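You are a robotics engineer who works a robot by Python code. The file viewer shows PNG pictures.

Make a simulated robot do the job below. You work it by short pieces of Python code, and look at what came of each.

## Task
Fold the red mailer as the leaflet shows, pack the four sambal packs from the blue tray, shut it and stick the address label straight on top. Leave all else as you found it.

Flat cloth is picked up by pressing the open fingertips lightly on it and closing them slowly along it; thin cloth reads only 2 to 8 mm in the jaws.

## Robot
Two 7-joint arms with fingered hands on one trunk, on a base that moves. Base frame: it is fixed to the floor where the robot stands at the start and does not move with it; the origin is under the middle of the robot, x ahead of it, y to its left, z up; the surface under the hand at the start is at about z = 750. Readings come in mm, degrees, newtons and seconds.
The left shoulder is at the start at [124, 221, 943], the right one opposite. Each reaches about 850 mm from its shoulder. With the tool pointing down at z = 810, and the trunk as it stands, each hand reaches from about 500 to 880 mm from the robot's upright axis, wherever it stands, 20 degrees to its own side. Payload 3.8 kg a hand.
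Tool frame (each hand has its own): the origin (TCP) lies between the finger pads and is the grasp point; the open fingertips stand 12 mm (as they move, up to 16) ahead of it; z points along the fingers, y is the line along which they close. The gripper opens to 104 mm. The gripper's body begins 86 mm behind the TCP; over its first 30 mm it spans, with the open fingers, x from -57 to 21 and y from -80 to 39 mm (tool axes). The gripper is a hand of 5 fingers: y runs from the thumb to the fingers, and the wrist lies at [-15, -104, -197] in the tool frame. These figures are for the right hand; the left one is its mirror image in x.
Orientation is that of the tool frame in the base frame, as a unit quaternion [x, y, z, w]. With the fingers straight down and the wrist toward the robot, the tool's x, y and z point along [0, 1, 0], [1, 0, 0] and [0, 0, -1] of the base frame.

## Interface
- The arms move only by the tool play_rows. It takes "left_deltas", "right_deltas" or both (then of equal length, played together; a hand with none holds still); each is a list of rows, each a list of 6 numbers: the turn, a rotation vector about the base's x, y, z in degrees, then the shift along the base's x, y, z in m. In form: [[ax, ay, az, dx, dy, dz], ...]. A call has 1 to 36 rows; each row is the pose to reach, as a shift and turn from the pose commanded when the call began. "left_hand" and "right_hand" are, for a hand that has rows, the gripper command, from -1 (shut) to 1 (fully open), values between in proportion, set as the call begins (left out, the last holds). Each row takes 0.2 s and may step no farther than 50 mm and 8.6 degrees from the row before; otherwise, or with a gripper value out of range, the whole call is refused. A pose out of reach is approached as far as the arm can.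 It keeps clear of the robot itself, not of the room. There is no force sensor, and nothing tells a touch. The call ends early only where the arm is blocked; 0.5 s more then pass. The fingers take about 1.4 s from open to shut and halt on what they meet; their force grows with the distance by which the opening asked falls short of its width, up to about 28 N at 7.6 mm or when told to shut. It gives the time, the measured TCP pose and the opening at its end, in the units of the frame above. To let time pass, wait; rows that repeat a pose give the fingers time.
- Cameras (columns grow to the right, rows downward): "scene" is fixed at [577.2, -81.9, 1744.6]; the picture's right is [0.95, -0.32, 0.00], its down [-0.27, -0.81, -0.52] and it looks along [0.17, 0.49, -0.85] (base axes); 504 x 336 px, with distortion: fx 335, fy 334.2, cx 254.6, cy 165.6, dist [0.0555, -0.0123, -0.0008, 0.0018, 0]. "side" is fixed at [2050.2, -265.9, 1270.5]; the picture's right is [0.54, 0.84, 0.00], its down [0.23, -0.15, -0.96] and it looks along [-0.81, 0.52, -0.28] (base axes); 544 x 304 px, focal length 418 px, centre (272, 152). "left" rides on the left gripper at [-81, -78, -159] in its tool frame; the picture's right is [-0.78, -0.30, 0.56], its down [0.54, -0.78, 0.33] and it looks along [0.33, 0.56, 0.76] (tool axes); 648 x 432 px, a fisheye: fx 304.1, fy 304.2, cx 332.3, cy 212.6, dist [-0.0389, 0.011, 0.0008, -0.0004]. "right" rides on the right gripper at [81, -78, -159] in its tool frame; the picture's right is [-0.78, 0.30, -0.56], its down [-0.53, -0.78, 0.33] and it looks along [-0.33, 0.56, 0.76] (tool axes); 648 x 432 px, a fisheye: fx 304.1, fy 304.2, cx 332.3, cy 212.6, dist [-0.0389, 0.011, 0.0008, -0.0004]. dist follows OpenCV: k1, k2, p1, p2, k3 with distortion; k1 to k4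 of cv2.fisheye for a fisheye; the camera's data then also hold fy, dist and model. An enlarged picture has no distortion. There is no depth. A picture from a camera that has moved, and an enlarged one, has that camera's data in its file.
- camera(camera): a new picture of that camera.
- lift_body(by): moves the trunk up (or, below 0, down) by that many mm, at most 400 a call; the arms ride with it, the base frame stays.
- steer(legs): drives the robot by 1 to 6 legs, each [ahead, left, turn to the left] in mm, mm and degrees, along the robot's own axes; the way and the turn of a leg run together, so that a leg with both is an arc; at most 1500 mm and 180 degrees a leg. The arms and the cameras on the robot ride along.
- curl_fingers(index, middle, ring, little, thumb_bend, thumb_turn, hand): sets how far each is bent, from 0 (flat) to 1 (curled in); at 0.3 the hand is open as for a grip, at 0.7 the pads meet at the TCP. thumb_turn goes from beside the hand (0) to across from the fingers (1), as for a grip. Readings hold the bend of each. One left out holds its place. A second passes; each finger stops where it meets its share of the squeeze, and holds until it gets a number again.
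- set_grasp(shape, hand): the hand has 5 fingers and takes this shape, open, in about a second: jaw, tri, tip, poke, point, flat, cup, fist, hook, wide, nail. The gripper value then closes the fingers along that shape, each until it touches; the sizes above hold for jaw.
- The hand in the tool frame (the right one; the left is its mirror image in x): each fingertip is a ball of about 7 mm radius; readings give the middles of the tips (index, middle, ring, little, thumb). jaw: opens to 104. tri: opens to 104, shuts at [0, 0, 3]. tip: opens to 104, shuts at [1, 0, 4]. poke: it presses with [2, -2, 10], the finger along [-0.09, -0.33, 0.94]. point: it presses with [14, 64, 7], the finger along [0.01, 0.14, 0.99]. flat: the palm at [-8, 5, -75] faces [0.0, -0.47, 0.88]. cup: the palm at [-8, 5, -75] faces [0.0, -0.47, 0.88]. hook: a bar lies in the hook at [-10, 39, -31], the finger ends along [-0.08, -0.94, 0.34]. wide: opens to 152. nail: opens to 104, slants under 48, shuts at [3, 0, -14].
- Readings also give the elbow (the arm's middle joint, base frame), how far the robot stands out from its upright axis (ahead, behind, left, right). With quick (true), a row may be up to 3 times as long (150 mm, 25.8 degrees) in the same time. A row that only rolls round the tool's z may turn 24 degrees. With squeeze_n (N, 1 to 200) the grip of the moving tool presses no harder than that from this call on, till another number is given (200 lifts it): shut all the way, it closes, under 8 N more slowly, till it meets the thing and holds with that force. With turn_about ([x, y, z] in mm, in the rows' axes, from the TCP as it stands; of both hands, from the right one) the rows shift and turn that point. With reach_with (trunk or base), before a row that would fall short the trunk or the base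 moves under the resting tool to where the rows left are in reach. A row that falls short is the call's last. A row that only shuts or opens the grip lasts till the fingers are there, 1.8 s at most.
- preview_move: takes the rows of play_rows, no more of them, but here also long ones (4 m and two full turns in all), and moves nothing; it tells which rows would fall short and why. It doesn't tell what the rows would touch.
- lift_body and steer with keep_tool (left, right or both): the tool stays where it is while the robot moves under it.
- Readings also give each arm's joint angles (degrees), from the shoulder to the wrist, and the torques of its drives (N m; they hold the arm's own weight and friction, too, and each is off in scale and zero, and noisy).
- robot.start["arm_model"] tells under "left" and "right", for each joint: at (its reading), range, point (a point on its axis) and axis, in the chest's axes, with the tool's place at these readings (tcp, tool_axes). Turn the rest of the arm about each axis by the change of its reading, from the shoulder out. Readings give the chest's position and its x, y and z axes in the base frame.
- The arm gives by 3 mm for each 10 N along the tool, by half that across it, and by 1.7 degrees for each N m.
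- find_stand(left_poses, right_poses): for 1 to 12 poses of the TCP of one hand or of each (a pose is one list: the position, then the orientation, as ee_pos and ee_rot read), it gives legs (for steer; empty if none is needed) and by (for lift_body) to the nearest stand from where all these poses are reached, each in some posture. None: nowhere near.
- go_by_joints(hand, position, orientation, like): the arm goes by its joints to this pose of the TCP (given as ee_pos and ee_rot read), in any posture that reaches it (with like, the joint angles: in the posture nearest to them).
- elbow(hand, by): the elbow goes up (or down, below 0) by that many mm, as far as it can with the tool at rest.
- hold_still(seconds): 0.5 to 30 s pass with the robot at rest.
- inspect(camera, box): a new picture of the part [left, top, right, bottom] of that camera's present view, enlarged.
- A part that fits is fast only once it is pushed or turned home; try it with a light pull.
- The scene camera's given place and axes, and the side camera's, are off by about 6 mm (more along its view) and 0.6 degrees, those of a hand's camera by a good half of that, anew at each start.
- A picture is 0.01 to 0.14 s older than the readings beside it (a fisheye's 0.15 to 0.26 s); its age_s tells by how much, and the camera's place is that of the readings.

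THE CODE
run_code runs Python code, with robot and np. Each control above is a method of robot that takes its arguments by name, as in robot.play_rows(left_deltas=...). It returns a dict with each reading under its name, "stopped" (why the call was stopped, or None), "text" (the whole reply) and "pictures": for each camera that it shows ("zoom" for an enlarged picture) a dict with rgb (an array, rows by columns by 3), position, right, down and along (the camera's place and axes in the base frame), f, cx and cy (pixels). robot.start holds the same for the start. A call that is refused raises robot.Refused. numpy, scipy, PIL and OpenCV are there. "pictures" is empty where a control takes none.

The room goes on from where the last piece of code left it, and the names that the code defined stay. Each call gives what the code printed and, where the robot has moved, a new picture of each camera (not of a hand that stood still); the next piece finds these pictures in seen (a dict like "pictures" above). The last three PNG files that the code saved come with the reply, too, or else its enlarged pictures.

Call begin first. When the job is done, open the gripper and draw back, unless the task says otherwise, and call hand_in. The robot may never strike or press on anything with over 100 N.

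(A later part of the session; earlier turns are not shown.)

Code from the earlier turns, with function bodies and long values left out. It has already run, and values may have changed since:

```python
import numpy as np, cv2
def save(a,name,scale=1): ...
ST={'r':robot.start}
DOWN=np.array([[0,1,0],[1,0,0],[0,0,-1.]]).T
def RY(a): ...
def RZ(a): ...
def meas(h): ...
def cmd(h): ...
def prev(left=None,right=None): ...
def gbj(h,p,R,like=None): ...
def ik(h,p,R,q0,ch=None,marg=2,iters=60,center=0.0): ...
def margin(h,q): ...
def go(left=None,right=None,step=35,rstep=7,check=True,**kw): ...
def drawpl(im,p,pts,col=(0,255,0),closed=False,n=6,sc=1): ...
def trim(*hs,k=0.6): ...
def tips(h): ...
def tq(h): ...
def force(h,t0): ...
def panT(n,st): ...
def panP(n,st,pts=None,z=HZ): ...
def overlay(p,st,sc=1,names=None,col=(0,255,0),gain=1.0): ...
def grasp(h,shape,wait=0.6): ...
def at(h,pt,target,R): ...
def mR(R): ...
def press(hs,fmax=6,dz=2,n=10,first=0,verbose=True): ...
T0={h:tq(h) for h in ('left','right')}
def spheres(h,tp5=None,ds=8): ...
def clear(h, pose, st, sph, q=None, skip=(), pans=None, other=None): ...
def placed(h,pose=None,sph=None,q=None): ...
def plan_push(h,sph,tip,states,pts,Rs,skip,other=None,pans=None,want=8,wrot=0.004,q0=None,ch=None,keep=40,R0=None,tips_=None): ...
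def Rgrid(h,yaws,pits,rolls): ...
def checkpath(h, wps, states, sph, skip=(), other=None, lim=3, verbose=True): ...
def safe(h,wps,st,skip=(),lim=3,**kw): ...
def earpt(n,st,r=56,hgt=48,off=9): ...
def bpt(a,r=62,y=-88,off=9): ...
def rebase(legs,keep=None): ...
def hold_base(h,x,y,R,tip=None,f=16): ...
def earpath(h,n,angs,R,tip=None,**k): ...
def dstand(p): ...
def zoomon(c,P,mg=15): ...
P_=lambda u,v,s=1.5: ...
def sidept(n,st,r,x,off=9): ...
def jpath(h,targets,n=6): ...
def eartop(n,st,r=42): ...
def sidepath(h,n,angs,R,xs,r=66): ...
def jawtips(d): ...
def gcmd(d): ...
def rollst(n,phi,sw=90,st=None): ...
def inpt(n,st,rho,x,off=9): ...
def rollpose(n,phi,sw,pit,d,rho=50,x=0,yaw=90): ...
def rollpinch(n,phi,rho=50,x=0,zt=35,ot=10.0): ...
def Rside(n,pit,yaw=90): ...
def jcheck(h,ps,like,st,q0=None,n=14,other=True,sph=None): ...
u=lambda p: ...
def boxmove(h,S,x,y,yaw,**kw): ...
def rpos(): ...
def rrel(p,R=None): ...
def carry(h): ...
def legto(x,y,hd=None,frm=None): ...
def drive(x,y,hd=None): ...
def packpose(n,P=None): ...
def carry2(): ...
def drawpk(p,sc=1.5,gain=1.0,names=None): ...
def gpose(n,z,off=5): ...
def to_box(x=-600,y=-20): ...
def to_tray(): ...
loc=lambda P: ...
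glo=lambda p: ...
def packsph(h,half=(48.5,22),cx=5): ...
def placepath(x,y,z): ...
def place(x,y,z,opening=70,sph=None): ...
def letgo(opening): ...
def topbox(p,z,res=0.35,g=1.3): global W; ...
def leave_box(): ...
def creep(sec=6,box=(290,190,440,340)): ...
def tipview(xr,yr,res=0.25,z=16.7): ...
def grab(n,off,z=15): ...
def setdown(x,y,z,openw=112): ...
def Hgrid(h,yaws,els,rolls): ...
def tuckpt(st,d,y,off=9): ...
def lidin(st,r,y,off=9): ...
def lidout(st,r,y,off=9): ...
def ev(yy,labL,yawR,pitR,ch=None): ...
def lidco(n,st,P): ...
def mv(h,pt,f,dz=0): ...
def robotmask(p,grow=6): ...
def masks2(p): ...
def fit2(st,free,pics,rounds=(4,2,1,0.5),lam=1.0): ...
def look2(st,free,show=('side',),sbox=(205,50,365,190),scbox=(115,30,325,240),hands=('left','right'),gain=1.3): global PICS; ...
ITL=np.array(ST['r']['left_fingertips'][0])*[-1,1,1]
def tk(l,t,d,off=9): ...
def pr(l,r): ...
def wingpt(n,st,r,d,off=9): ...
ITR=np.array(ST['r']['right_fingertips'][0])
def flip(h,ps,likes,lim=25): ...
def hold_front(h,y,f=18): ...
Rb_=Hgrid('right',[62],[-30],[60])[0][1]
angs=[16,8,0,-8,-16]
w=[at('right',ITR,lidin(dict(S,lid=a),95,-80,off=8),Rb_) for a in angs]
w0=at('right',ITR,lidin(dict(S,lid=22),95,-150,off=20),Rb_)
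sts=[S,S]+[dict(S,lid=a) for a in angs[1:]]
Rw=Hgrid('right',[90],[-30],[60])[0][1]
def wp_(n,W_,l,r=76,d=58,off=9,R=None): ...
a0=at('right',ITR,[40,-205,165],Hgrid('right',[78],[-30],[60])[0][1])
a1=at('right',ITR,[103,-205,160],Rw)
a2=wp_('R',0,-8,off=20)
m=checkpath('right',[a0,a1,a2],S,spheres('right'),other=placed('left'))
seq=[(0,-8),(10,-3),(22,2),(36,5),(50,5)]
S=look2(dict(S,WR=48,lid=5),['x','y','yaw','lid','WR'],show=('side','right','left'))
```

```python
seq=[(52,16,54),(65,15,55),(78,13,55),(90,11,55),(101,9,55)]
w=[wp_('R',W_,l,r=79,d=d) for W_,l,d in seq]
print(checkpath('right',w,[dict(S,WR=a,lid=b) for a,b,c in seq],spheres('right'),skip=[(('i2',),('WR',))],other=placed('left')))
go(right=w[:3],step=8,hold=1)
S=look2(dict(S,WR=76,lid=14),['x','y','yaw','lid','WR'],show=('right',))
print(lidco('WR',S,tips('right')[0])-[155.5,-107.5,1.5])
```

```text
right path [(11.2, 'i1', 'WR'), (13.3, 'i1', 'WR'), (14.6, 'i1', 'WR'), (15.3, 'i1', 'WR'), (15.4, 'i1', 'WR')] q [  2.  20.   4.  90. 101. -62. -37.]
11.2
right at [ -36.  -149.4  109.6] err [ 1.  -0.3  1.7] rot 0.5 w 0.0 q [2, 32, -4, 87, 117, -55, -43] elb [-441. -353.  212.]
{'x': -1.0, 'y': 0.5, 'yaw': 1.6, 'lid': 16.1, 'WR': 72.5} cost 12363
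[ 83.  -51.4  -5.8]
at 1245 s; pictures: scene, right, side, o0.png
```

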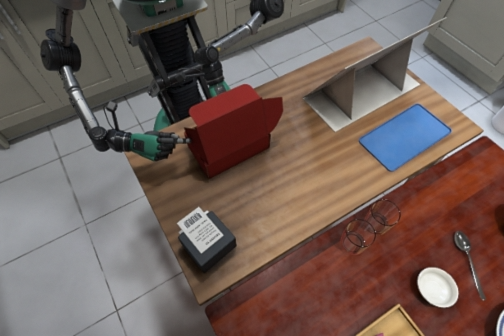

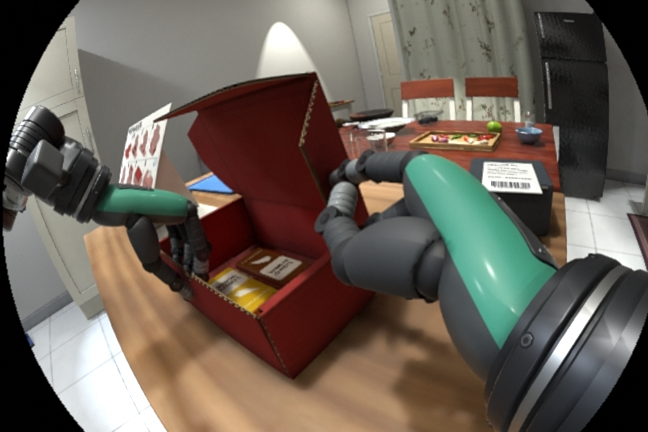

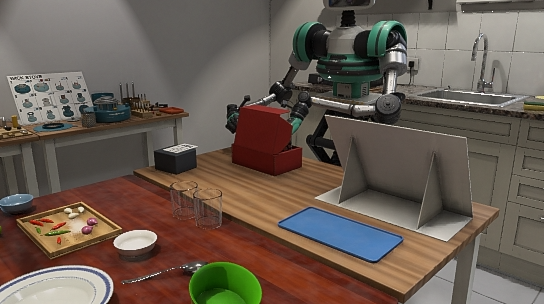

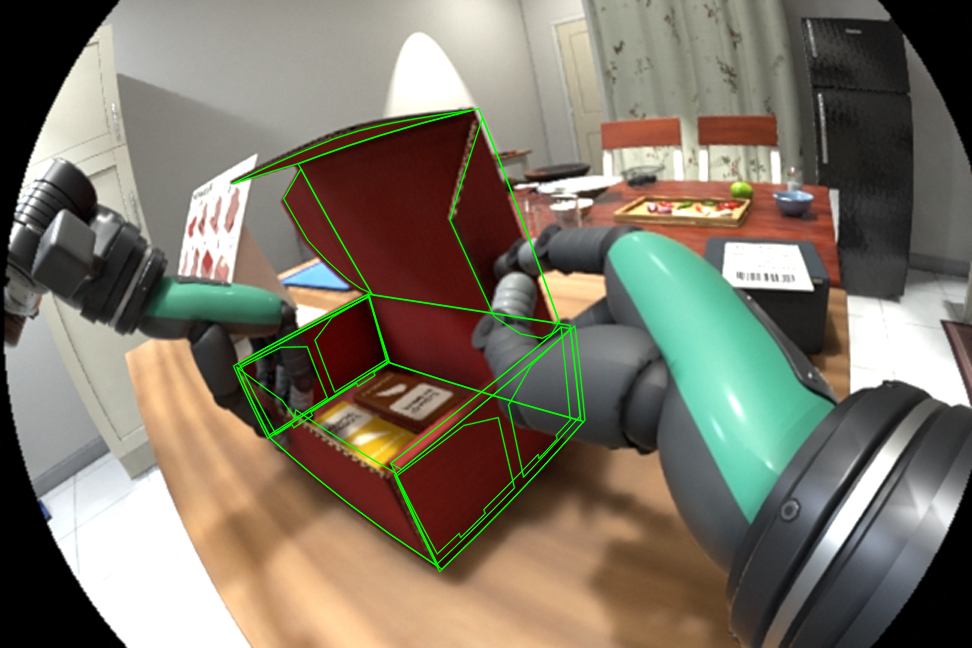

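```python
seq=[(88,15,53),(100,13,54),(111,11,55),(121,9,55)]
w=[wp_('R',W_,l,r=82,d=d,off=8) for W_,l,d in seq]
m=checkpath('right',w,[dict(S,WR=a,lid=b) for a,b,c in seq],spheres('right'),skip=[(('i2',),('WR',))],other=placed('left')); assert m>3
go(right=w,step=8,hold=5)
S=look2(dict(S,WR=118,lid=10),['x','y','yaw','lid','WR'],show=('right',))
print(lidco('WR',S,tips('right')[0])-[155.5,-107.5,1.5])
save(overlay(PICS['right'],S,1.5,gain=1.3),'a.png')
go(right=[wp_('R',100,10,r=82,d=55),wp_('R',80,10,r=82,d=55),at('right',ITR,[-10,-175,165],Rw)],step=10,hold=3,quiet=True)
S=look2(dict(S,WR=88,lid=10),['x','y','yaw','lid','WR'],show=('right',))
```

```text
right path [(13.4, 'i1', 'WR'), (13.6, 'i1', 'WR'), (13.3, 'i1', 'WR'), (12.7, 'i1', 'WR')] q [  2.  21.   1.  91. 101. -58. -36.]
right at [ -33.6 -106.6  116.2] err [-0.1  0.2  0.6] rot 0.3 w 95.9 q [3, 30, -8, 91, 113, -50, -39] elb [-440. -342.  206.]
{'x': -0.5, 'y': 0.0, 'yaw': 1.5, 'lid': 5.5, 'WR': 114.5} cost 14363
[ 79.5 -60.4  -3.5]
{'x': 0.0, 'y': 0.0, 'yaw': 1.8, 'lid': 4.2, 'WR': 79} cost 11373
at 1251 s; pictures: scene, right, side, a.png, o0.png
```

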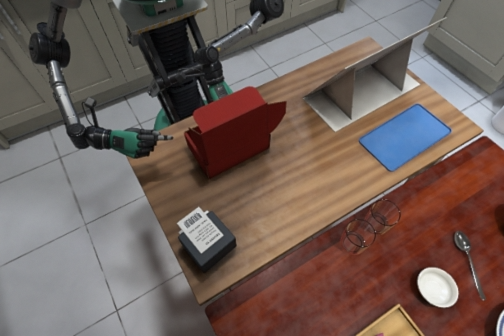

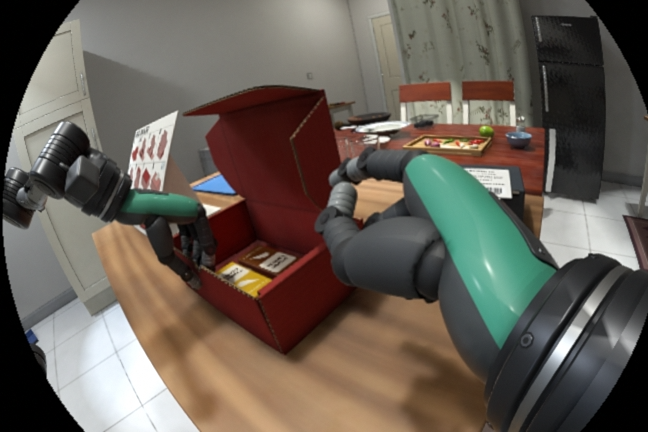

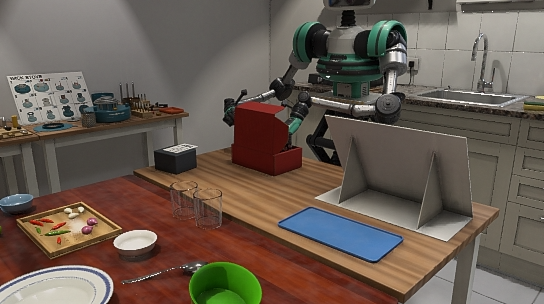

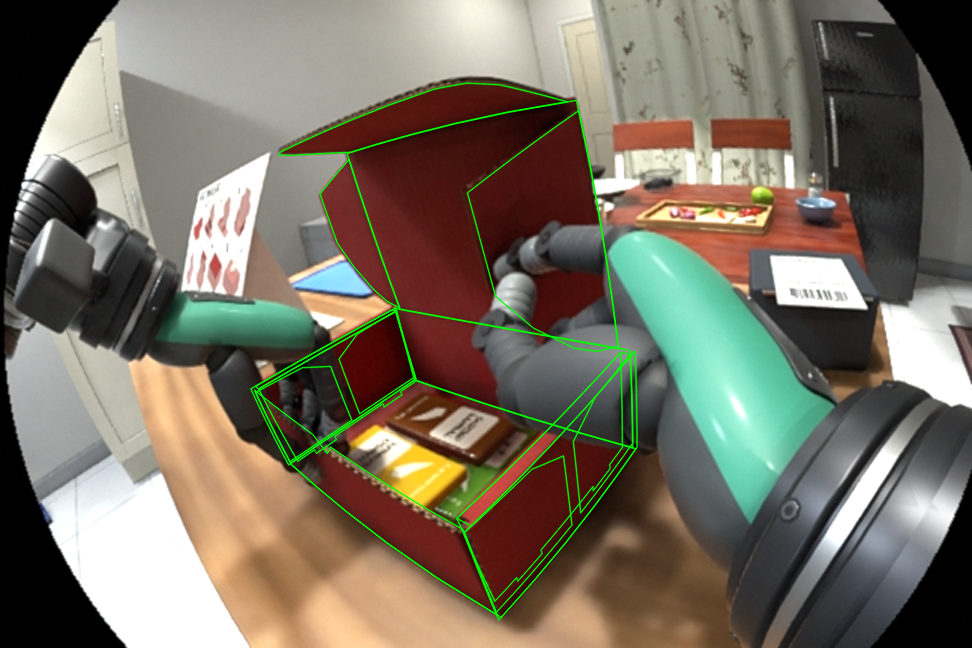

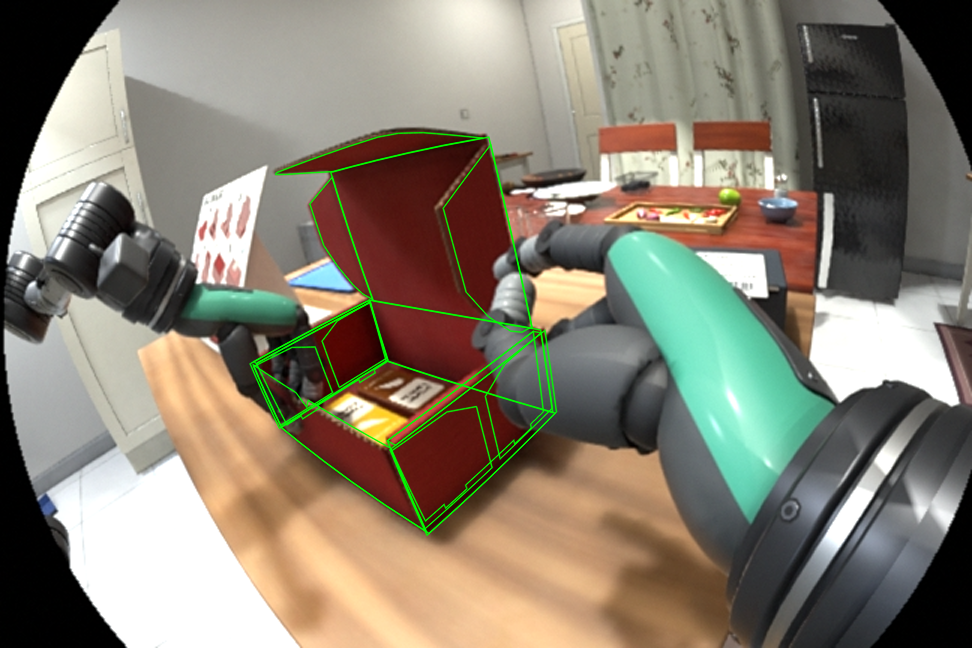

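```python
def multi(p,n,angs,sc=1.3,gain=1.8,others=()):
    im=np.ascontiguousarray(np.clip(p['rgb']*float(gain),0,255).astype(np.uint8)); im=cv2.resize(im,None,fx=sc,fy=sc,interpolation=cv2.INTER_CUBIC)
    for a,c in zip(angs,[(0,255,0),(0,255,255),(255,255,0),(255,0,255)]): drawpl(im,p,panP(n,dict(S,**{n:a})),c,True,sc=sc)
    for o in others: drawpl(im,p,panP(o,S),(255,255,255),True,sc=sc)
    return im
z=zoomon('right',panP('WR',dict(S,WR=85))); save(multi(z,'WR',(80,85,90),others=('lid',)),'a.png')
z2=zoomon('left',np.array([glo([76,-110,85]),glo([40,-110,70]),glo([45,-110,110])]),mg=12); save(multi(z2,'WR',(85,),gain=2.5,others=('PR',)),'b.png')
```

```text
at 1251 s; pictures: a.png, b.png
```

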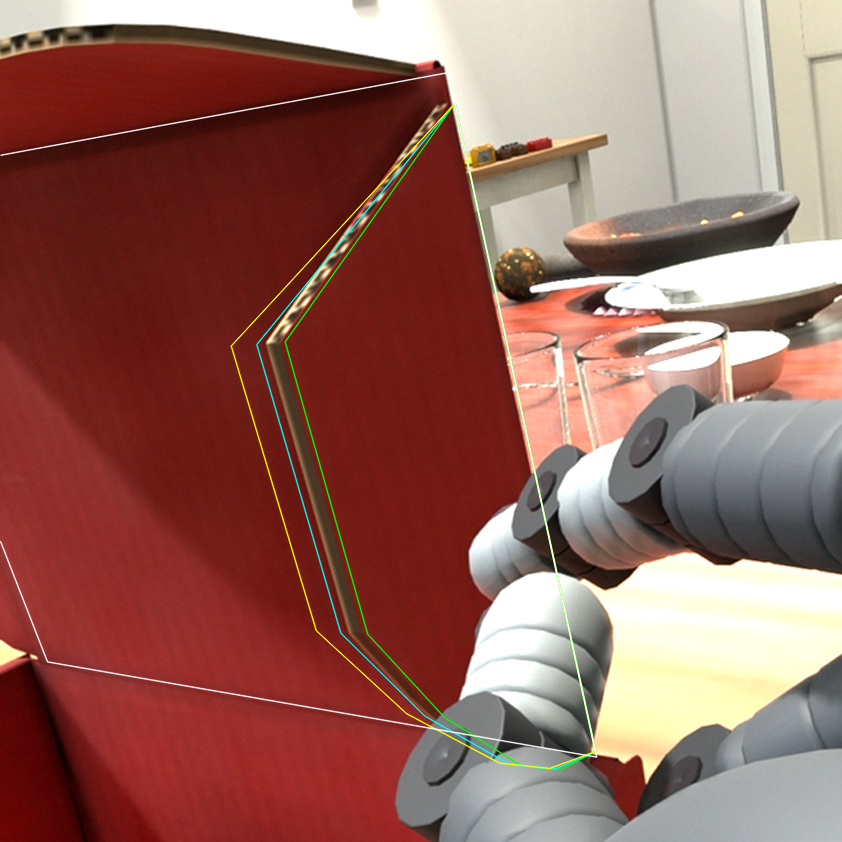

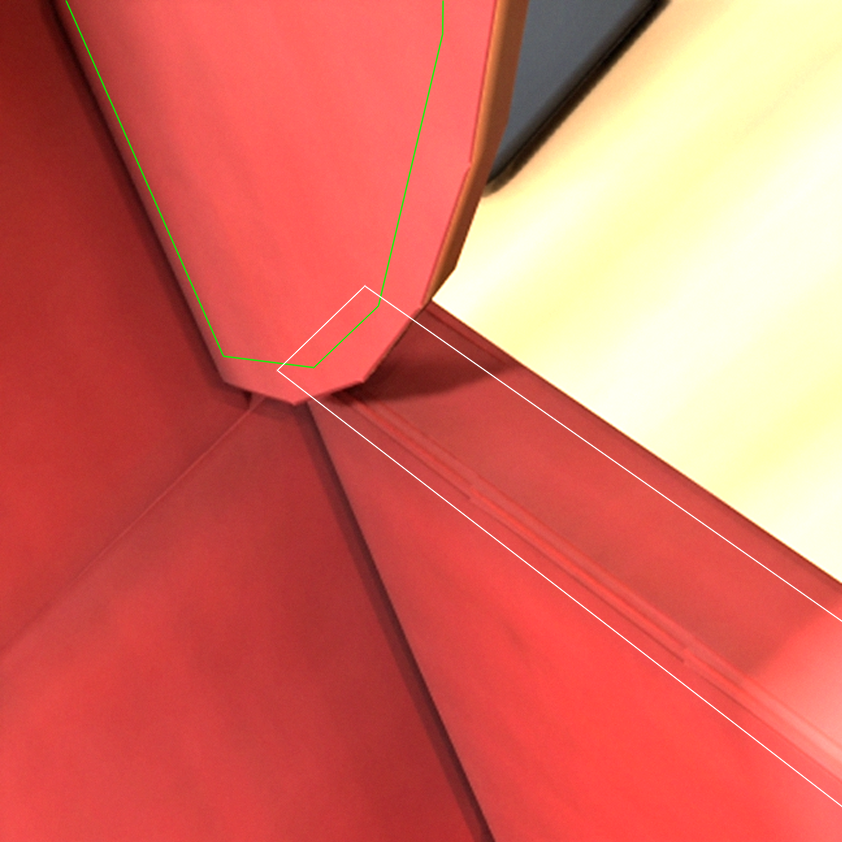

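```python
S['WR']=82
w=[wp_('R',78,5,r=82,d=55),wp_('R',95,5,r=82,d=55,off=7),wp_('R',110,4,r=82,d=55,off=6),wp_('R',123,2,r=82,d=55,off=5)]
go(right=w,step=8,hold=5,quiet=True)
S=look2(dict(S,WR=121,lid=2),['x','y','yaw','lid'],show=())
z=zoomon('right',panP('WR',dict(S,WR=120))); save(multi(z,'WR',(115,120,125),others=('lid',)),'a.png')
print(lidco('WR',S,tips('right')[0])-[155.5,-107.5,1.5])
go(right=[wp_('R',100,4,r=82,d=55),wp_('R',80,4,r=82,d=55),at('right',ITR,[-10,-175,165],Rw)],step=10,hold=5,quiet=True)
S=look2(dict(S,WR=86,lid=2),['x','y','yaw','lid'],show=())
z=zoomon('right',panP('WR',dict(S,WR=85))); save(multi(z,'WR',(80,85,90),others=('lid',)),'b.png')
```

```text
{'x': -1.0, 'y': 0.0, 'yaw': 1.5, 'lid': 3.8} cost 15676
[ 83.7 -52.4  -1.6]
{'x': -1.0, 'y': -0.5, 'yaw': 1.8, 'lid': 3.5} cost 11564
at 1258 s; pictures: scene, side, a.png, b.png
```

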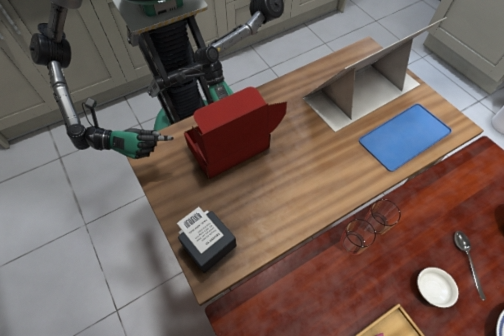

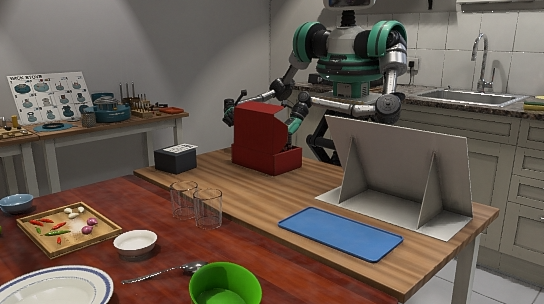

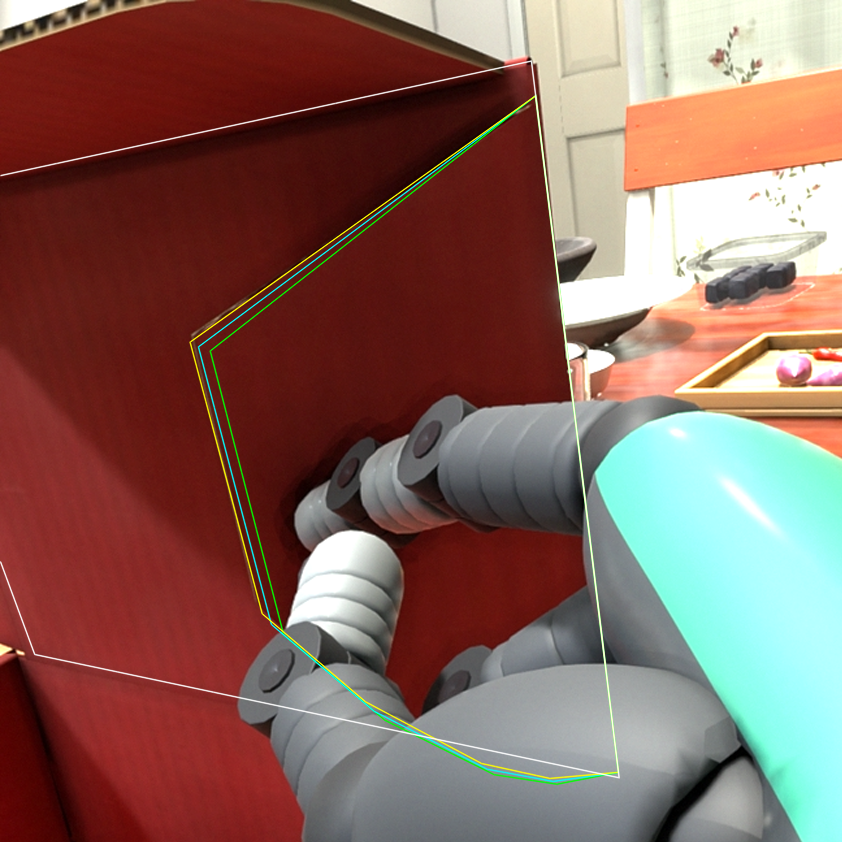

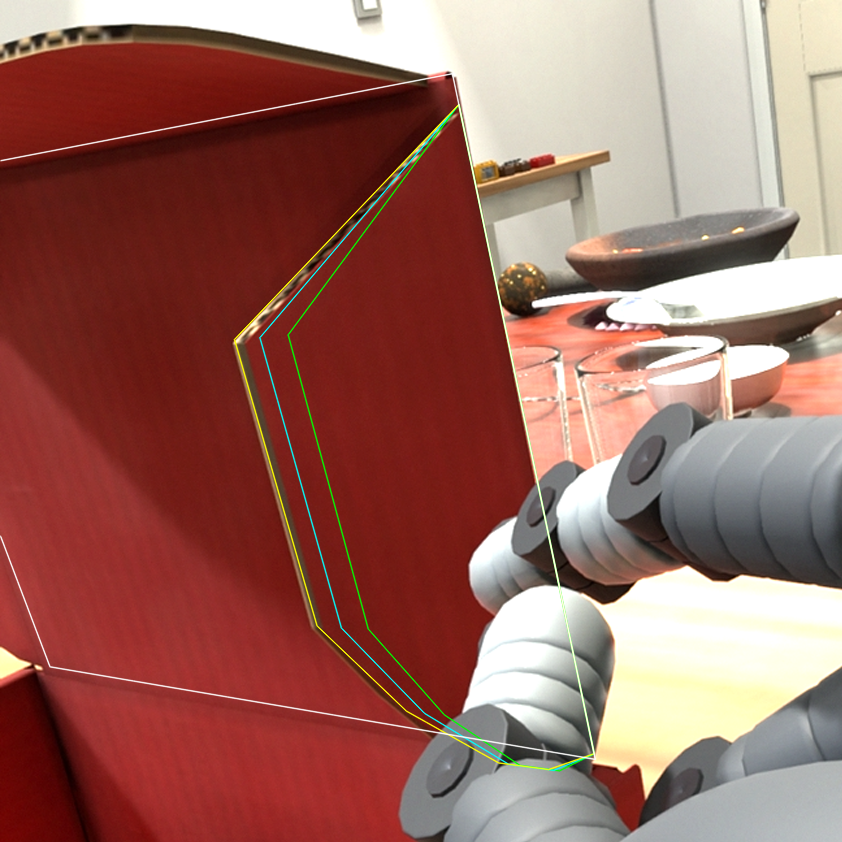

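```python
S['WR']=88
def unhold(h):
    p,R=cmd(h); pm=meas(h)[0]
    go(**{h:(np.array([p[0],p[1],pm[2]+0.5]),None)},step=6,quiet=True,check=False)
    go(**{h:(None,None),h[0]+'h':gcmd(56)},squeeze_n=200,hold=3,quiet=True)
    s=1 if h=='left' else -1
    safe(h,[(np.array([p[0]-2,p[1],105]),None),(np.array([-125,s*200,150.]),RZ(-s*30)@DOWN)],S,lim=4,step=25,quiet=True)
unhold('left')
safe('right',[at('right',ITR,[-40,-200,170],Rw),(np.array([-110,-210,160.]),RZ(40)@RY(-10)@DOWN)],S,lim=10,step=30)
grasp('right','jaw',0.5); grasp('left','point',1.2)
S=look2(S,['x','y','yaw','lid'],show=())
R_,t_=panT('base',S)
hold_front('right',-22)
ITL=np.array(ST['r']['left_fingertips'][0])*[-1,1,1]; print(ITL)
S=look2(S,['x','y','yaw','lid'],show=('left',))
```

```text
left path [(16.9, 'm2', 'F'), (25.5, 'i2', 'F')] q [ 31.  75. -48. 136.  47. -53.  32.]
right path [(69.1, 'i2', 'WR'), (80.8, 'i2', 'WR')] q [-18.  48.  12. 132.  64. -59. -17.]
right at [-111.2 -210.2  161.3] err [-1.2 -0.2  1.3] rot 0.3 w 95.7 q [-26, 66, 13, 132, 69, -43, -9] elb [-495. -470.  347.]
right jaw [[6.0, 59.2, 3.9], [-11.1, 58.8, 4.2], [-28.5, 59.5, -0.1], [-42.7, 54.5, -18.3], [0.6, -59.3, 2.2]] [0.3, 0.3, 0.3, 0.33, 0.33, 0.97]
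left point [[-13.2, 59.5, 3.4], [10.3, -7.6, -57.2], [24.7, -9.8, -63.2], [36.9, -9.8, -66.7], [-17.6, 31.3, -26.8]] [0.29, 1.0, 1.0, 1.0, 0.98, 0.87]
{'x': 0.0, 'y': -0.5, 'yaw': 1.5, 'lid': 5.2} cost 9564
right path [(38.8, 'r0', 'WR'), (29.1, 'm2', 'F'), (17.2, 'm2', 'F')] q [ 29.  31. -58. 115.   5. -82.  62.]
right at [-78.4 -23.2  51.8] err [-1.   1.3 -0.2] rot 0.0 w 0.3 q [17, 24, -47, 114, -3, -80, 51] elb [-381. -296.  196.]
[[-75.0, -18.0, 49.0], [-75.0, -32.0, 48.0], [-76.0, -48.0, 53.0], [-75.0, -63.0, 63.0], [-87.0, -21.0, 50.0]] [-1.1 -0.3  0.7]
right cmd z 49.0 meas 52.4 tips z [49.4 48.7 53.9 65.4 50.3] f [-5.6 -1.2  5.4]
right cmd z 47.0 meas 52.0 tips z [49.3 48.5 53.5 64.7 49.9] f [-4.6 -1.5  7.9]
right cmd z 45.0 meas 51.2 tips z [48.5 47.2 52.7 63.9 49.1] f [-4.8  0.2  9.4]
right cmd z 43.0 meas 51.0 tips z [48.3 47.6 52.5 63.7 48.9] f [-2.8 -1.  13.1]
right cmd z 41.0 meas 50.4 tips z [48.4 47.4 51.9 62.6 49. ] f [-4.3  2.1 14.9]
right cmd z 39.0 meas 50.3 tips z [47.3 47.3 51.9 62.7 47.6] f [-3.1 -0.9 18.4]
[13.2 59.5  3.4]
{'x': -1.0, 'y': -4.5, 'yaw': 0.0, 'lid': 3.5} cost 13089
at 1284 s; pictures: scene, right, left, side, o0.png
```

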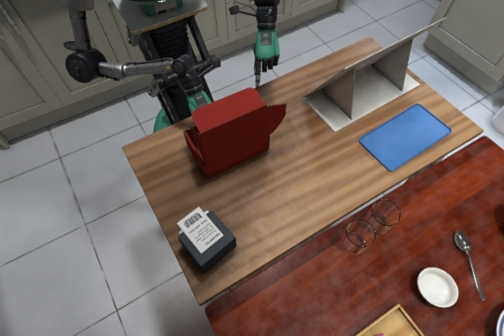

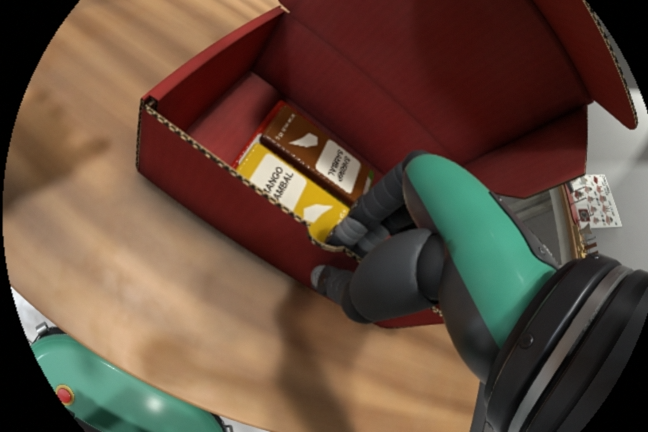

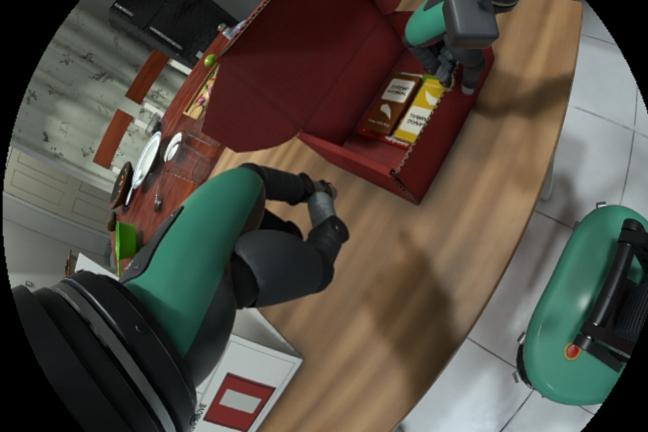

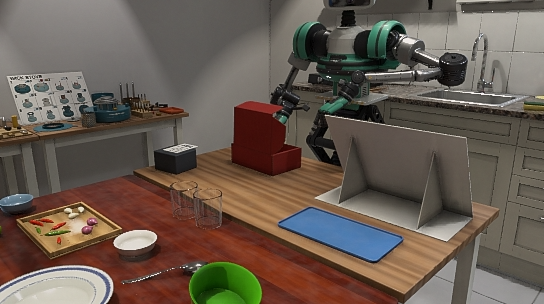

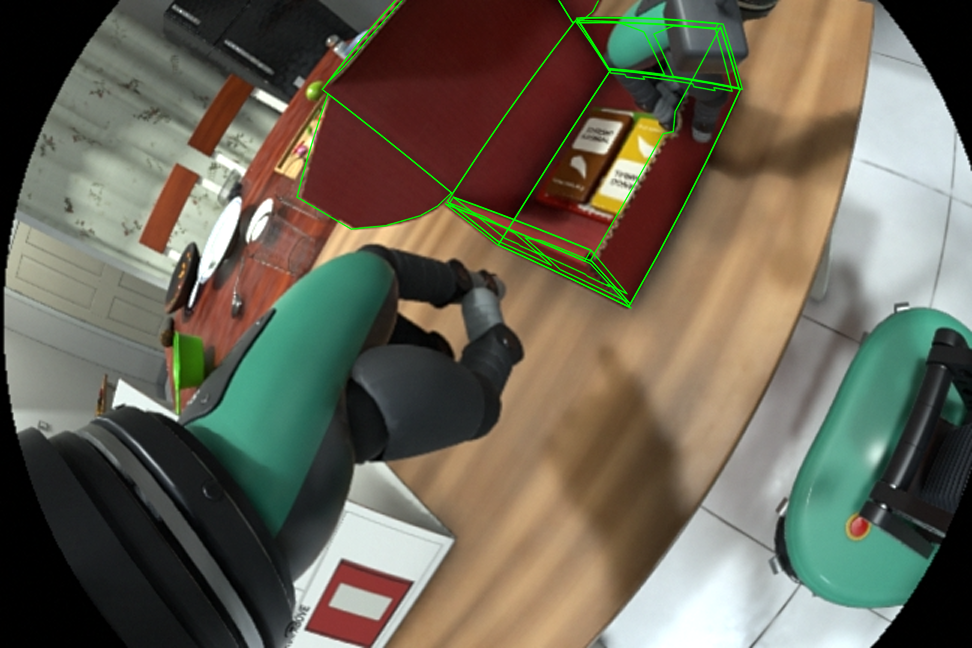

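```python
S.update(y=-2.5,yaw=0.3)
sphPL=spheres('left'); oth=placed('right')
for lab in ((90,-30,60),(85,-45,60),(80,-45,45),(90,-55,60),(80,-60,70),(75,-40,75)):
    R=Hgrid('left',[lab[0]],[lab[1]],[lab[2]])[0][1]; q=ST['r']['left_joint angles']; out=[]
    for W_,l,off in ((0,-8,20),(0,-8,9),(40,15,9),(120,5,9)):
        s=dict(S,WL=W_,lid=l); ps=at('left',ITL,wingpt('L',s,76,58,off),R); q,ep,er,P=ik('left',*ps,q,center=0.1)
        out.append((clear('left',ps,s,sphPL,q=(P,),skip=[(('i2',),('WL',))],other=oth)[:2],round(margin('left',q)),round(ep)))
    print(lab); [print('    ',o) for o in out]
```

```text
(90, -30, 60)
     ([(-14.2, 'wrist', 'stand'), (7.2, 'i1', 'WL')], 48, 0)
     ([(-8.0, 'wrist', 'stand'), (-3.0, 'i1', 'WL')], 45, 0)
     ([(8.1, 'i1', 'WL'), (44.3, 'wrist', 'stand')], 44, 0)
     ([(14.8, 'i1', 'WL'), (44.1, 'r0', 'PL')], 41, 0)
(85, -45, 60)
     ([(4.5, 'i1', 'WL'), (18.9, 'wrist', 'stand')], 58, 0)
     ([(-5.6, 'i1', 'WL'), (27.3, 'wrist', 'stand')], 59, 0)
     ([(6.5, 'i1', 'WL'), (49.9, 'i2', 'lid')], 45, 0)
     ([(13.4, 'i1', 'WL'), (45.9, 'i2', 'lid')], 38, 0)
(80, -45, 45)
     ([(1.3, 'wrist', 'stand'), (4.5, 'i1', 'WL')], 53, 0)
     ([(-5.5, 'i1', 'WL'), (9.6, 'wrist', 'stand')], 52, 0)
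     ([(6.5, 'i1', 'WL'), (49.9, 'i2', 'lid')], 51, 0)
     ([(13.8, 'i1', 'WL'), (45.9, 'i2', 'lid')], 44, 0)
(90, -55, 60)
     ([(4.8, 'i1', 'WL'), (21.1, 'wrist', 'stand')], 63, 0)
     ([(-5.1, 'i1', 'WL'), (29.5, 'wrist', 'stand')], 60, 0)
     ([(7.0, 'i1', 'WL'), (49.9, 'i2', 'lid')], 43, 0)
     ([(11.6, 'i1', 'WL'), (45.7, 'i0', 'T')], 37, 0)
(80, -60, 70)
     ([(-0.7, 'i1', 'WL'), (52.6, 'i2', 'lid')], 45, 0)
     ([(-7.6, 'i1', 'WL'), (49.9, 'i2', 'lid')], 42, 0)
     ([(4.0, 'i1', 'WL'), (49.9, 'i2', 'lid')], 28, 0)
     ([(10.5, 'i1', 'WL'), (38.0, 'i0', 'T')], 24, 0)
(75, -40, 75)
     ([(0.2, 'i1', 'WL'), (52.6, 'i2', 'lid')], 46, 0)
     ([(-8.6, 'i1', 'WL'), (49.9, 'i2', 'lid')], 44, 0)
     ([(3.5, 'i1', 'WL'), (49.9, 'i2', 'lid')], 31, 0)
     ([(13.8, 'i1', 'WL'), (45.9, 'i2', 'lid')], 26, 0)
at 1284 s; pictures: none, as the robot has not moved
```

```python
res_=[]
for lab,R in Hgrid('left',(75,82,90,97),(-55,-45,-35,-25,-15),(70,80,90,100,110)):
    s=dict(S,WL=0,lid=-7); ps=at('left',ITL,wingpt('L',s,76,60,16),R); q,ep,er,P=ik('left',*ps,ST['r']['left_joint angles'],center=0.1)
    if ep>2: continue
    c=clear('left',ps,s,sphPL,q=(P,),skip=[(('i2',),('WL',))],other=oth); d={o:v for v,_,o in c}
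    if d['stand']>35: res_.append((d['WL'],d['stand'],lab,round(margin('left',q)),q.round().astype(int).tolist()))
res_.sort(key=lambda t:-t[0]); [print(r) for r in res_[:12]]
```

```text
(3.8, 46.0, (97, -25, 110), 56, [32, 47, -35, 88, 96, -45, 36])
(3.2, 48.6, (97, -35, 100), 54, [32, 48, -37, 90, 92, -43, 27])
(2.9, 38.5, (90, -15, 100), 56, [20, 40, -24, 86, 108, -39, 17])
(2.9, 60.2, (97, -35, 110), 51, [36, 49, -39, 93, 83, -46, 47])
(2.8, 49.8, (90, -15, 110), 54, [24, 45, -30, 90, 101, -38, 37])
(2.7, 47.4, (97, -45, 90), 54, [34, 49, -39, 90, 89, -42, 17])
(2.6, 37.3, (90, -25, 90), 57, [21, 42, -26, 87, 106, -37, 6])
(2.3, 52.7, (90, -25, 100), 52, [25, 47, -33, 92, 97, -34, 29])
(2.3, 60.4, (97, -45, 100), 49, [37, 51, -41, 95, 78, -44, 38])
(2.1, 47.0, (97, -55, 80), 54, [38, 50, -41, 90, 88, -43, 6])
(2.0, 63.3, (90, -25, 110), 49, [30, 50, -37, 95, 87, -37, 50])
(1.9, 50.2, (90, -35, 90), 52, [28, 49, -36, 92, 94, -33, 19])
at 1284 s; pictures: none, as the robot has not moved
```

```python
RwL=Hgrid('left',[92],[-30],[95])[0][1]; RbL=Hgrid('left',[72],[-38],[75])[0][1]
angs=[10,2,-6,-14]
w=[at('left',ITL,lidin(dict(S,lid=a),95,82,off=8),RbL) for a in angs]
w0=at('left',ITL,lidin(dict(S,lid=22),95,160,off=20),RbL)
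sts=[S,S]+[dict(S,lid=min(a,S['lid'])) for a in angs[1:]]
m=checkpath('left',[w0]+w,sts,spheres('left'),skip=[(('i2',),('lid',))],other=placed('right')); assert m>3
go(left=[w0,w[0]],step=20,quiet=True); go(left=w[1:],step=8,hold=3)
go(left=[w[1],w0],step=15,quiet=True,hold=1)
S=look2(dict(S,lid=-6),['x','y','yaw','lid'],show=())
a0=at('left',ITL,[40,205,165],Hgrid('left',[82],[-34],[85])[0][1]); a1=at('left',ITL,[100,200,160],RwL); a2=wp_('L',0,S['lid'],off=19,d=60,R=RwL)
m=checkpath('left',[a0,a1,a2],S,spheres('left'),other=placed('right')); assert m>2
go(left=[a0,a1,a2],step=22,hold=1); trim('left')
seq=[(0,-6,60),(8,0,59),(18,7,58),(30,13,57),(42,15,56),(55,16,55)]
go(left=[wp_('L',W_,l,r=78,d=d,R=RwL) for W_,l,d in seq],step=8,hold=1)
S=look2(dict(S,WL=52,lid=16),['x','y','yaw','lid','WL'],show=('side','left'))
print(lidco('WL',S,tips('left')[0])-[155.5,107.5,1.5])
```

```text
left path [(40.3, 'i2', 'WL'), (17.7, 'i1', 'lid'), (7.2, 'i1', 'lid'), (8.2, 'i1', 'lid'), (9.1, 'i1', 'lid')] q [ 17.  35. -32. 106.  33. -29.  58.]
left at [ 32.4  84.7 152.7] err [-0.3  2.4 -1.8] rot 0.3 w 96.1 q [24, 42, -42, 106, 26, -24, 74] elb [-376.  427.  253.]
{'x': 0.0, 'y': -3.5, 'yaw': 0.3, 'lid': -6} cost 14501
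left path [(42.4, 'i2', 'WL'), (17.3, 'palm', 'stand'), (8.3, 't2', 'WL')] q [  88.   57. -119.   89.   20.   16.  132.]
left at [ 40.5 176.5 149.2] err [-1.9  2.9  0.3] rot 0.3 w 96.1 q [92, 56, -125, 90, 30, 17, 124] elb [-294.  475.  434.]
left at [-42.1 153.5 137.7] err [ 2.2  1.5 -1.6] rot 0.3 w 96.1 q [78, 69, -112, 108, 33, 6, 110] elb [-349.  506.  415.]
{'x': -1.0, 'y': -3.5, 'yaw': -0.1, 'lid': 16, 'WL': 49.5} cost 13576
[ 77.8  55.  -10. ]
at 1298 s; pictures: scene, left, side, o0.png, o1.png
```

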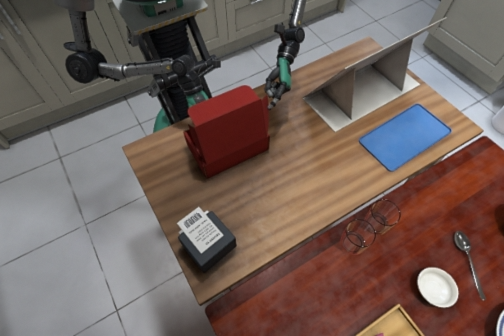

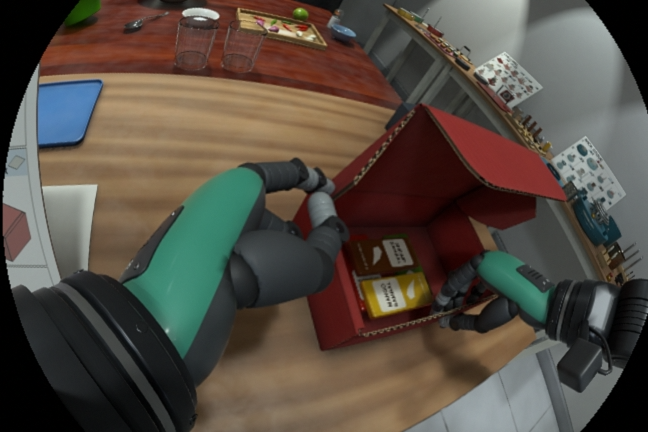

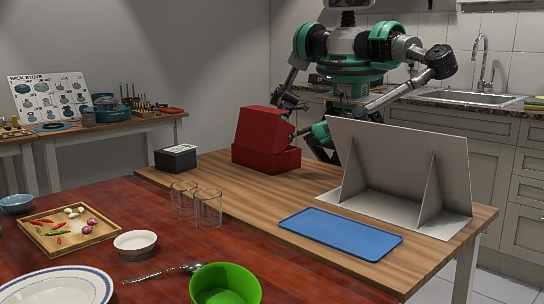

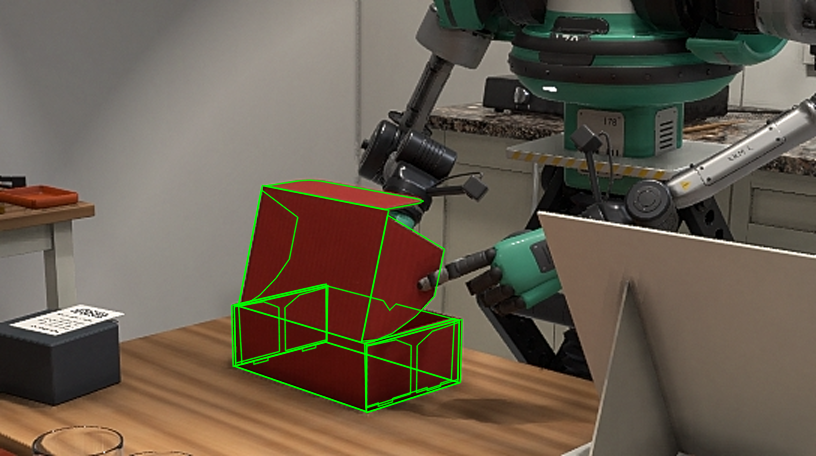

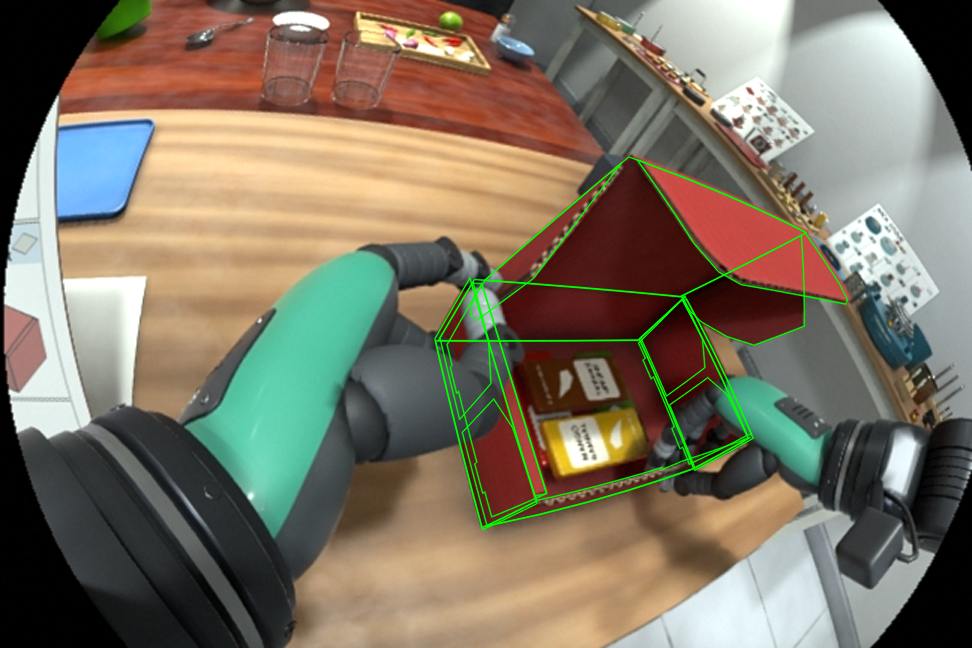

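```python
seq=[(66,16,54),(80,15,54),(93,12,54),(106,8,54),(118,5,54)]
w=[wp_('L',W_,l,r=81,d=d,off=8,R=RwL) for W_,l,d in seq]
m=checkpath('left',w,[dict(S,WL=a,lid=b) for a,b,c in seq],spheres('left'),skip=[(('i2',),('WL',))],other=placed('right')); assert m>3
go(left=w,step=8,hold=5)
S=look2(dict(S,WL=116,lid=6),['x','y','yaw','lid'],show=())
z=zoomon('left',panP('WL',dict(S,WL=116))); save(multi(z,'WL',(110,115,120),others=('lid',)),'a.png')
print(lidco('WL',S,tips('left')[0])-[155.5,107.5,1.5])
go(left=[wp_('L',100,6,r=81,d=54,R=RwL),wp_('L',80,6,r=81,d=54,R=RwL),at('left',ITL,[-10,170,165],RwL)],step=10,hold=5,quiet=True)
S=look2(dict(S,WL=85,lid=4),['x','y','yaw','lid'],show=())
z=zoomon('left',panP('WL',dict(S,WL=85))); save(multi(z,'WL',(80,85,90),others=('lid',)),'b.png')
```

```text
left path [(14.7, 't2', 'WL'), (16.9, 'i1', 'WL'), (16.2, 'i1', 'WL'), (14.8, 'i1', 'WL'), (13.0, 'i1', 'WL')] q [ 53.  64. -80. 112.  58.  -8.  79.]
left at [-41.4  94.7 151.4] err [ 1.3  0.  -0.1] rot 0.3 w 96.1 q [66, 64, -95, 112, 35, -5, 107] elb [-340.  493.  385.]
{'x': -1.0, 'y': -4.0, 'yaw': -0.4, 'lid': 1.5} cost 13215
[ 79.3  56.  -10.8]
{'x': -1.0, 'y': -3.0, 'yaw': -0.4, 'lid': 0.5} cost 13488
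at 1304 s; pictures: scene, left, side, a.png, b.png
```

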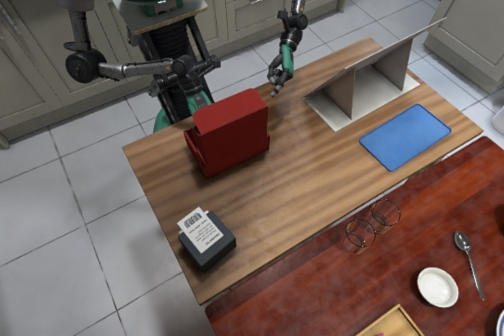

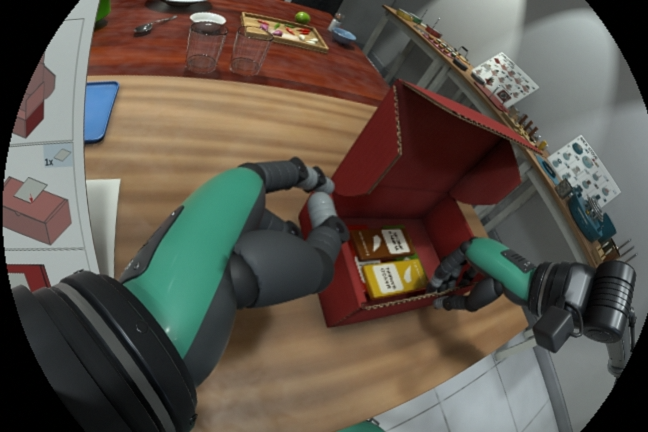

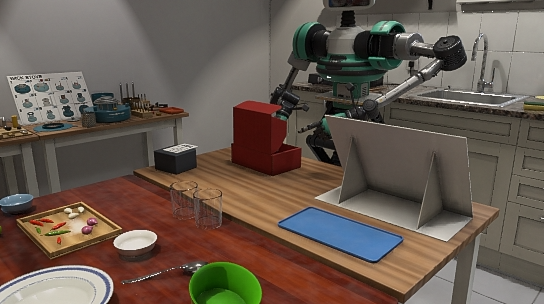

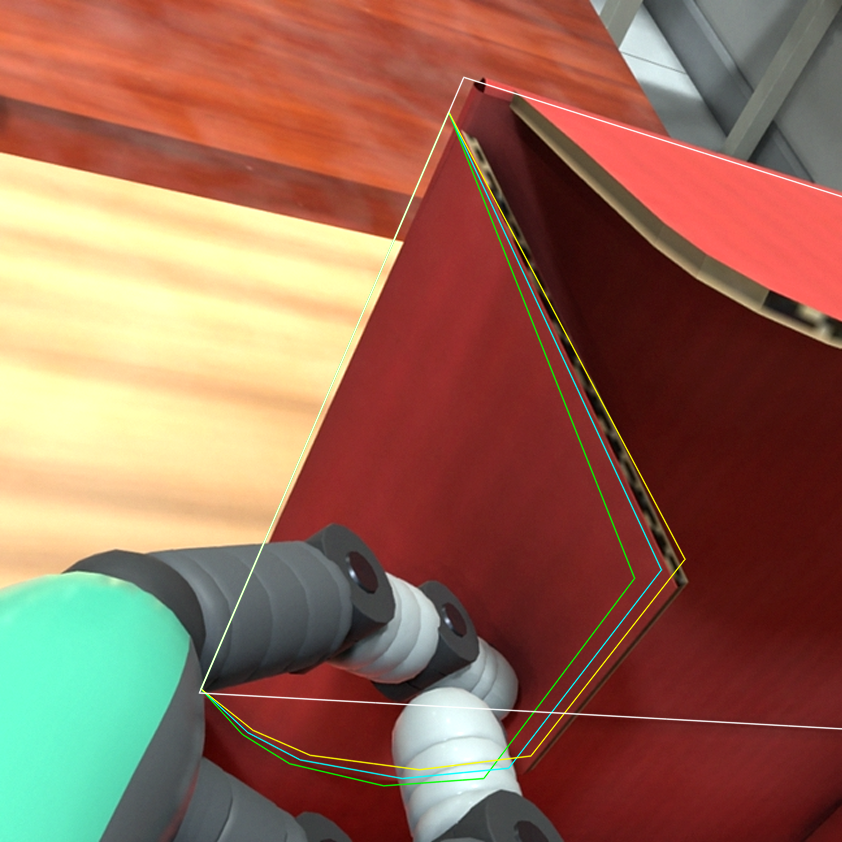

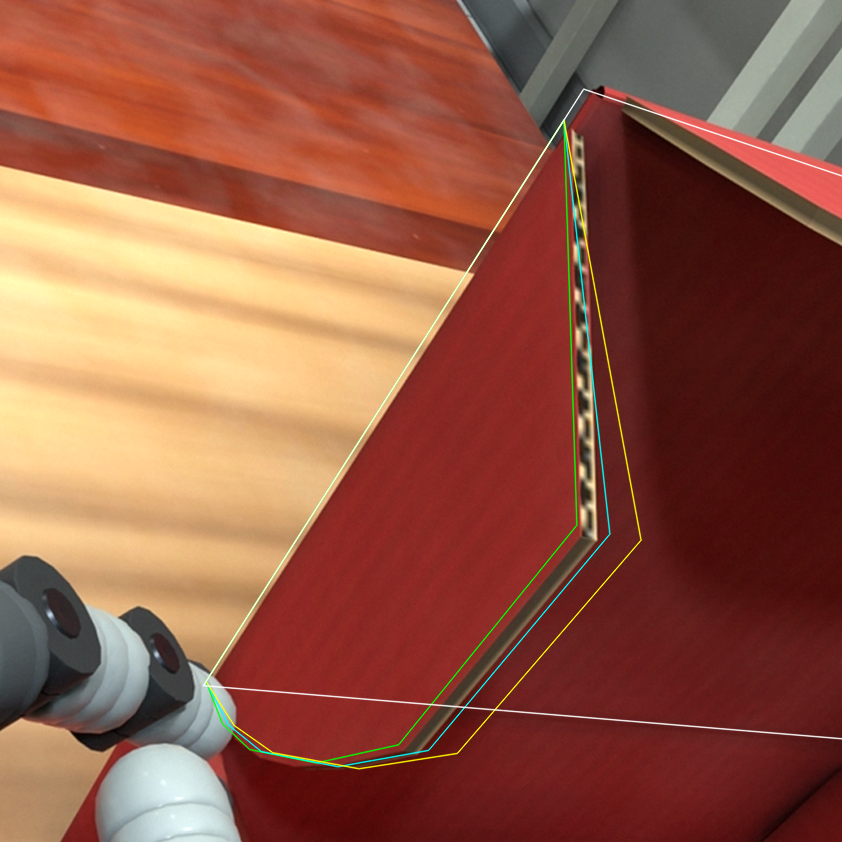

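```python
S['WL']=81
w=[wp_('L',78,1,r=81,d=54,R=RwL),wp_('L',100,1,r=81,d=54,off=8,R=RwL),wp_('L',116,1,r=81,d=54,off=8,R=RwL),wp_('L',128,-1,r=81,d=54,off=8,R=RwL)]
m=checkpath('left',w,[dict(S,WL=a) for a in (81,100,116,128)],spheres('left'),skip=[(('i2',),('WL',))],other=placed('right')); assert m>2
go(left=w,step=8,hold=5,quiet=True)
S=look2(dict(S,WL=125,lid=0),['x','y','yaw','lid'],show=())
z=zoomon('left',panP('WL',dict(S,WL=125))); save(multi(z,'WL',(120,125,130),others=('lid',)),'a.png')
go(left=[wp_('L',100,2,r=81,d=54,R=RwL),wp_('L',80,2,r=81,d=54,R=RwL),at('left',ITL,[-10,170,165],RwL)],step=10,hold=5,quiet=True)
S=look2(dict(S,WL=86,lid=0),['x','y','yaw','lid'],show=())
z=zoomon('left',panP('WL',dict(S,WL=85))); save(multi(z,'WL',(80,85,90),others=('lid',)),'b.png')
z2=zoomon('right',np.array([glo([76,110,85]),glo([30,110,70]),glo([45,110,110])]),mg=12); save(np.clip(z2['rgb']*2.5,0,255),'c.png',1.3)
```

```text
left path [(18.1, 'i1', 'WL'), (14.8, 'i1', 'WL'), (13.9, 'i1', 'WL'), (10.7, 'i1', 'WL')] q [ 51.  61. -77. 110.  63. -11.  74.]
{'x': -0.5, 'y': -3.0, 'yaw': -0.1, 'lid': -0.8} cost 14113
{'x': -1.0, 'y': -3.0, 'yaw': -0.1, 'lid': 1.0} cost 13277
at 1312 s; pictures: scene, left, side, a.png, b.png, c.png
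```

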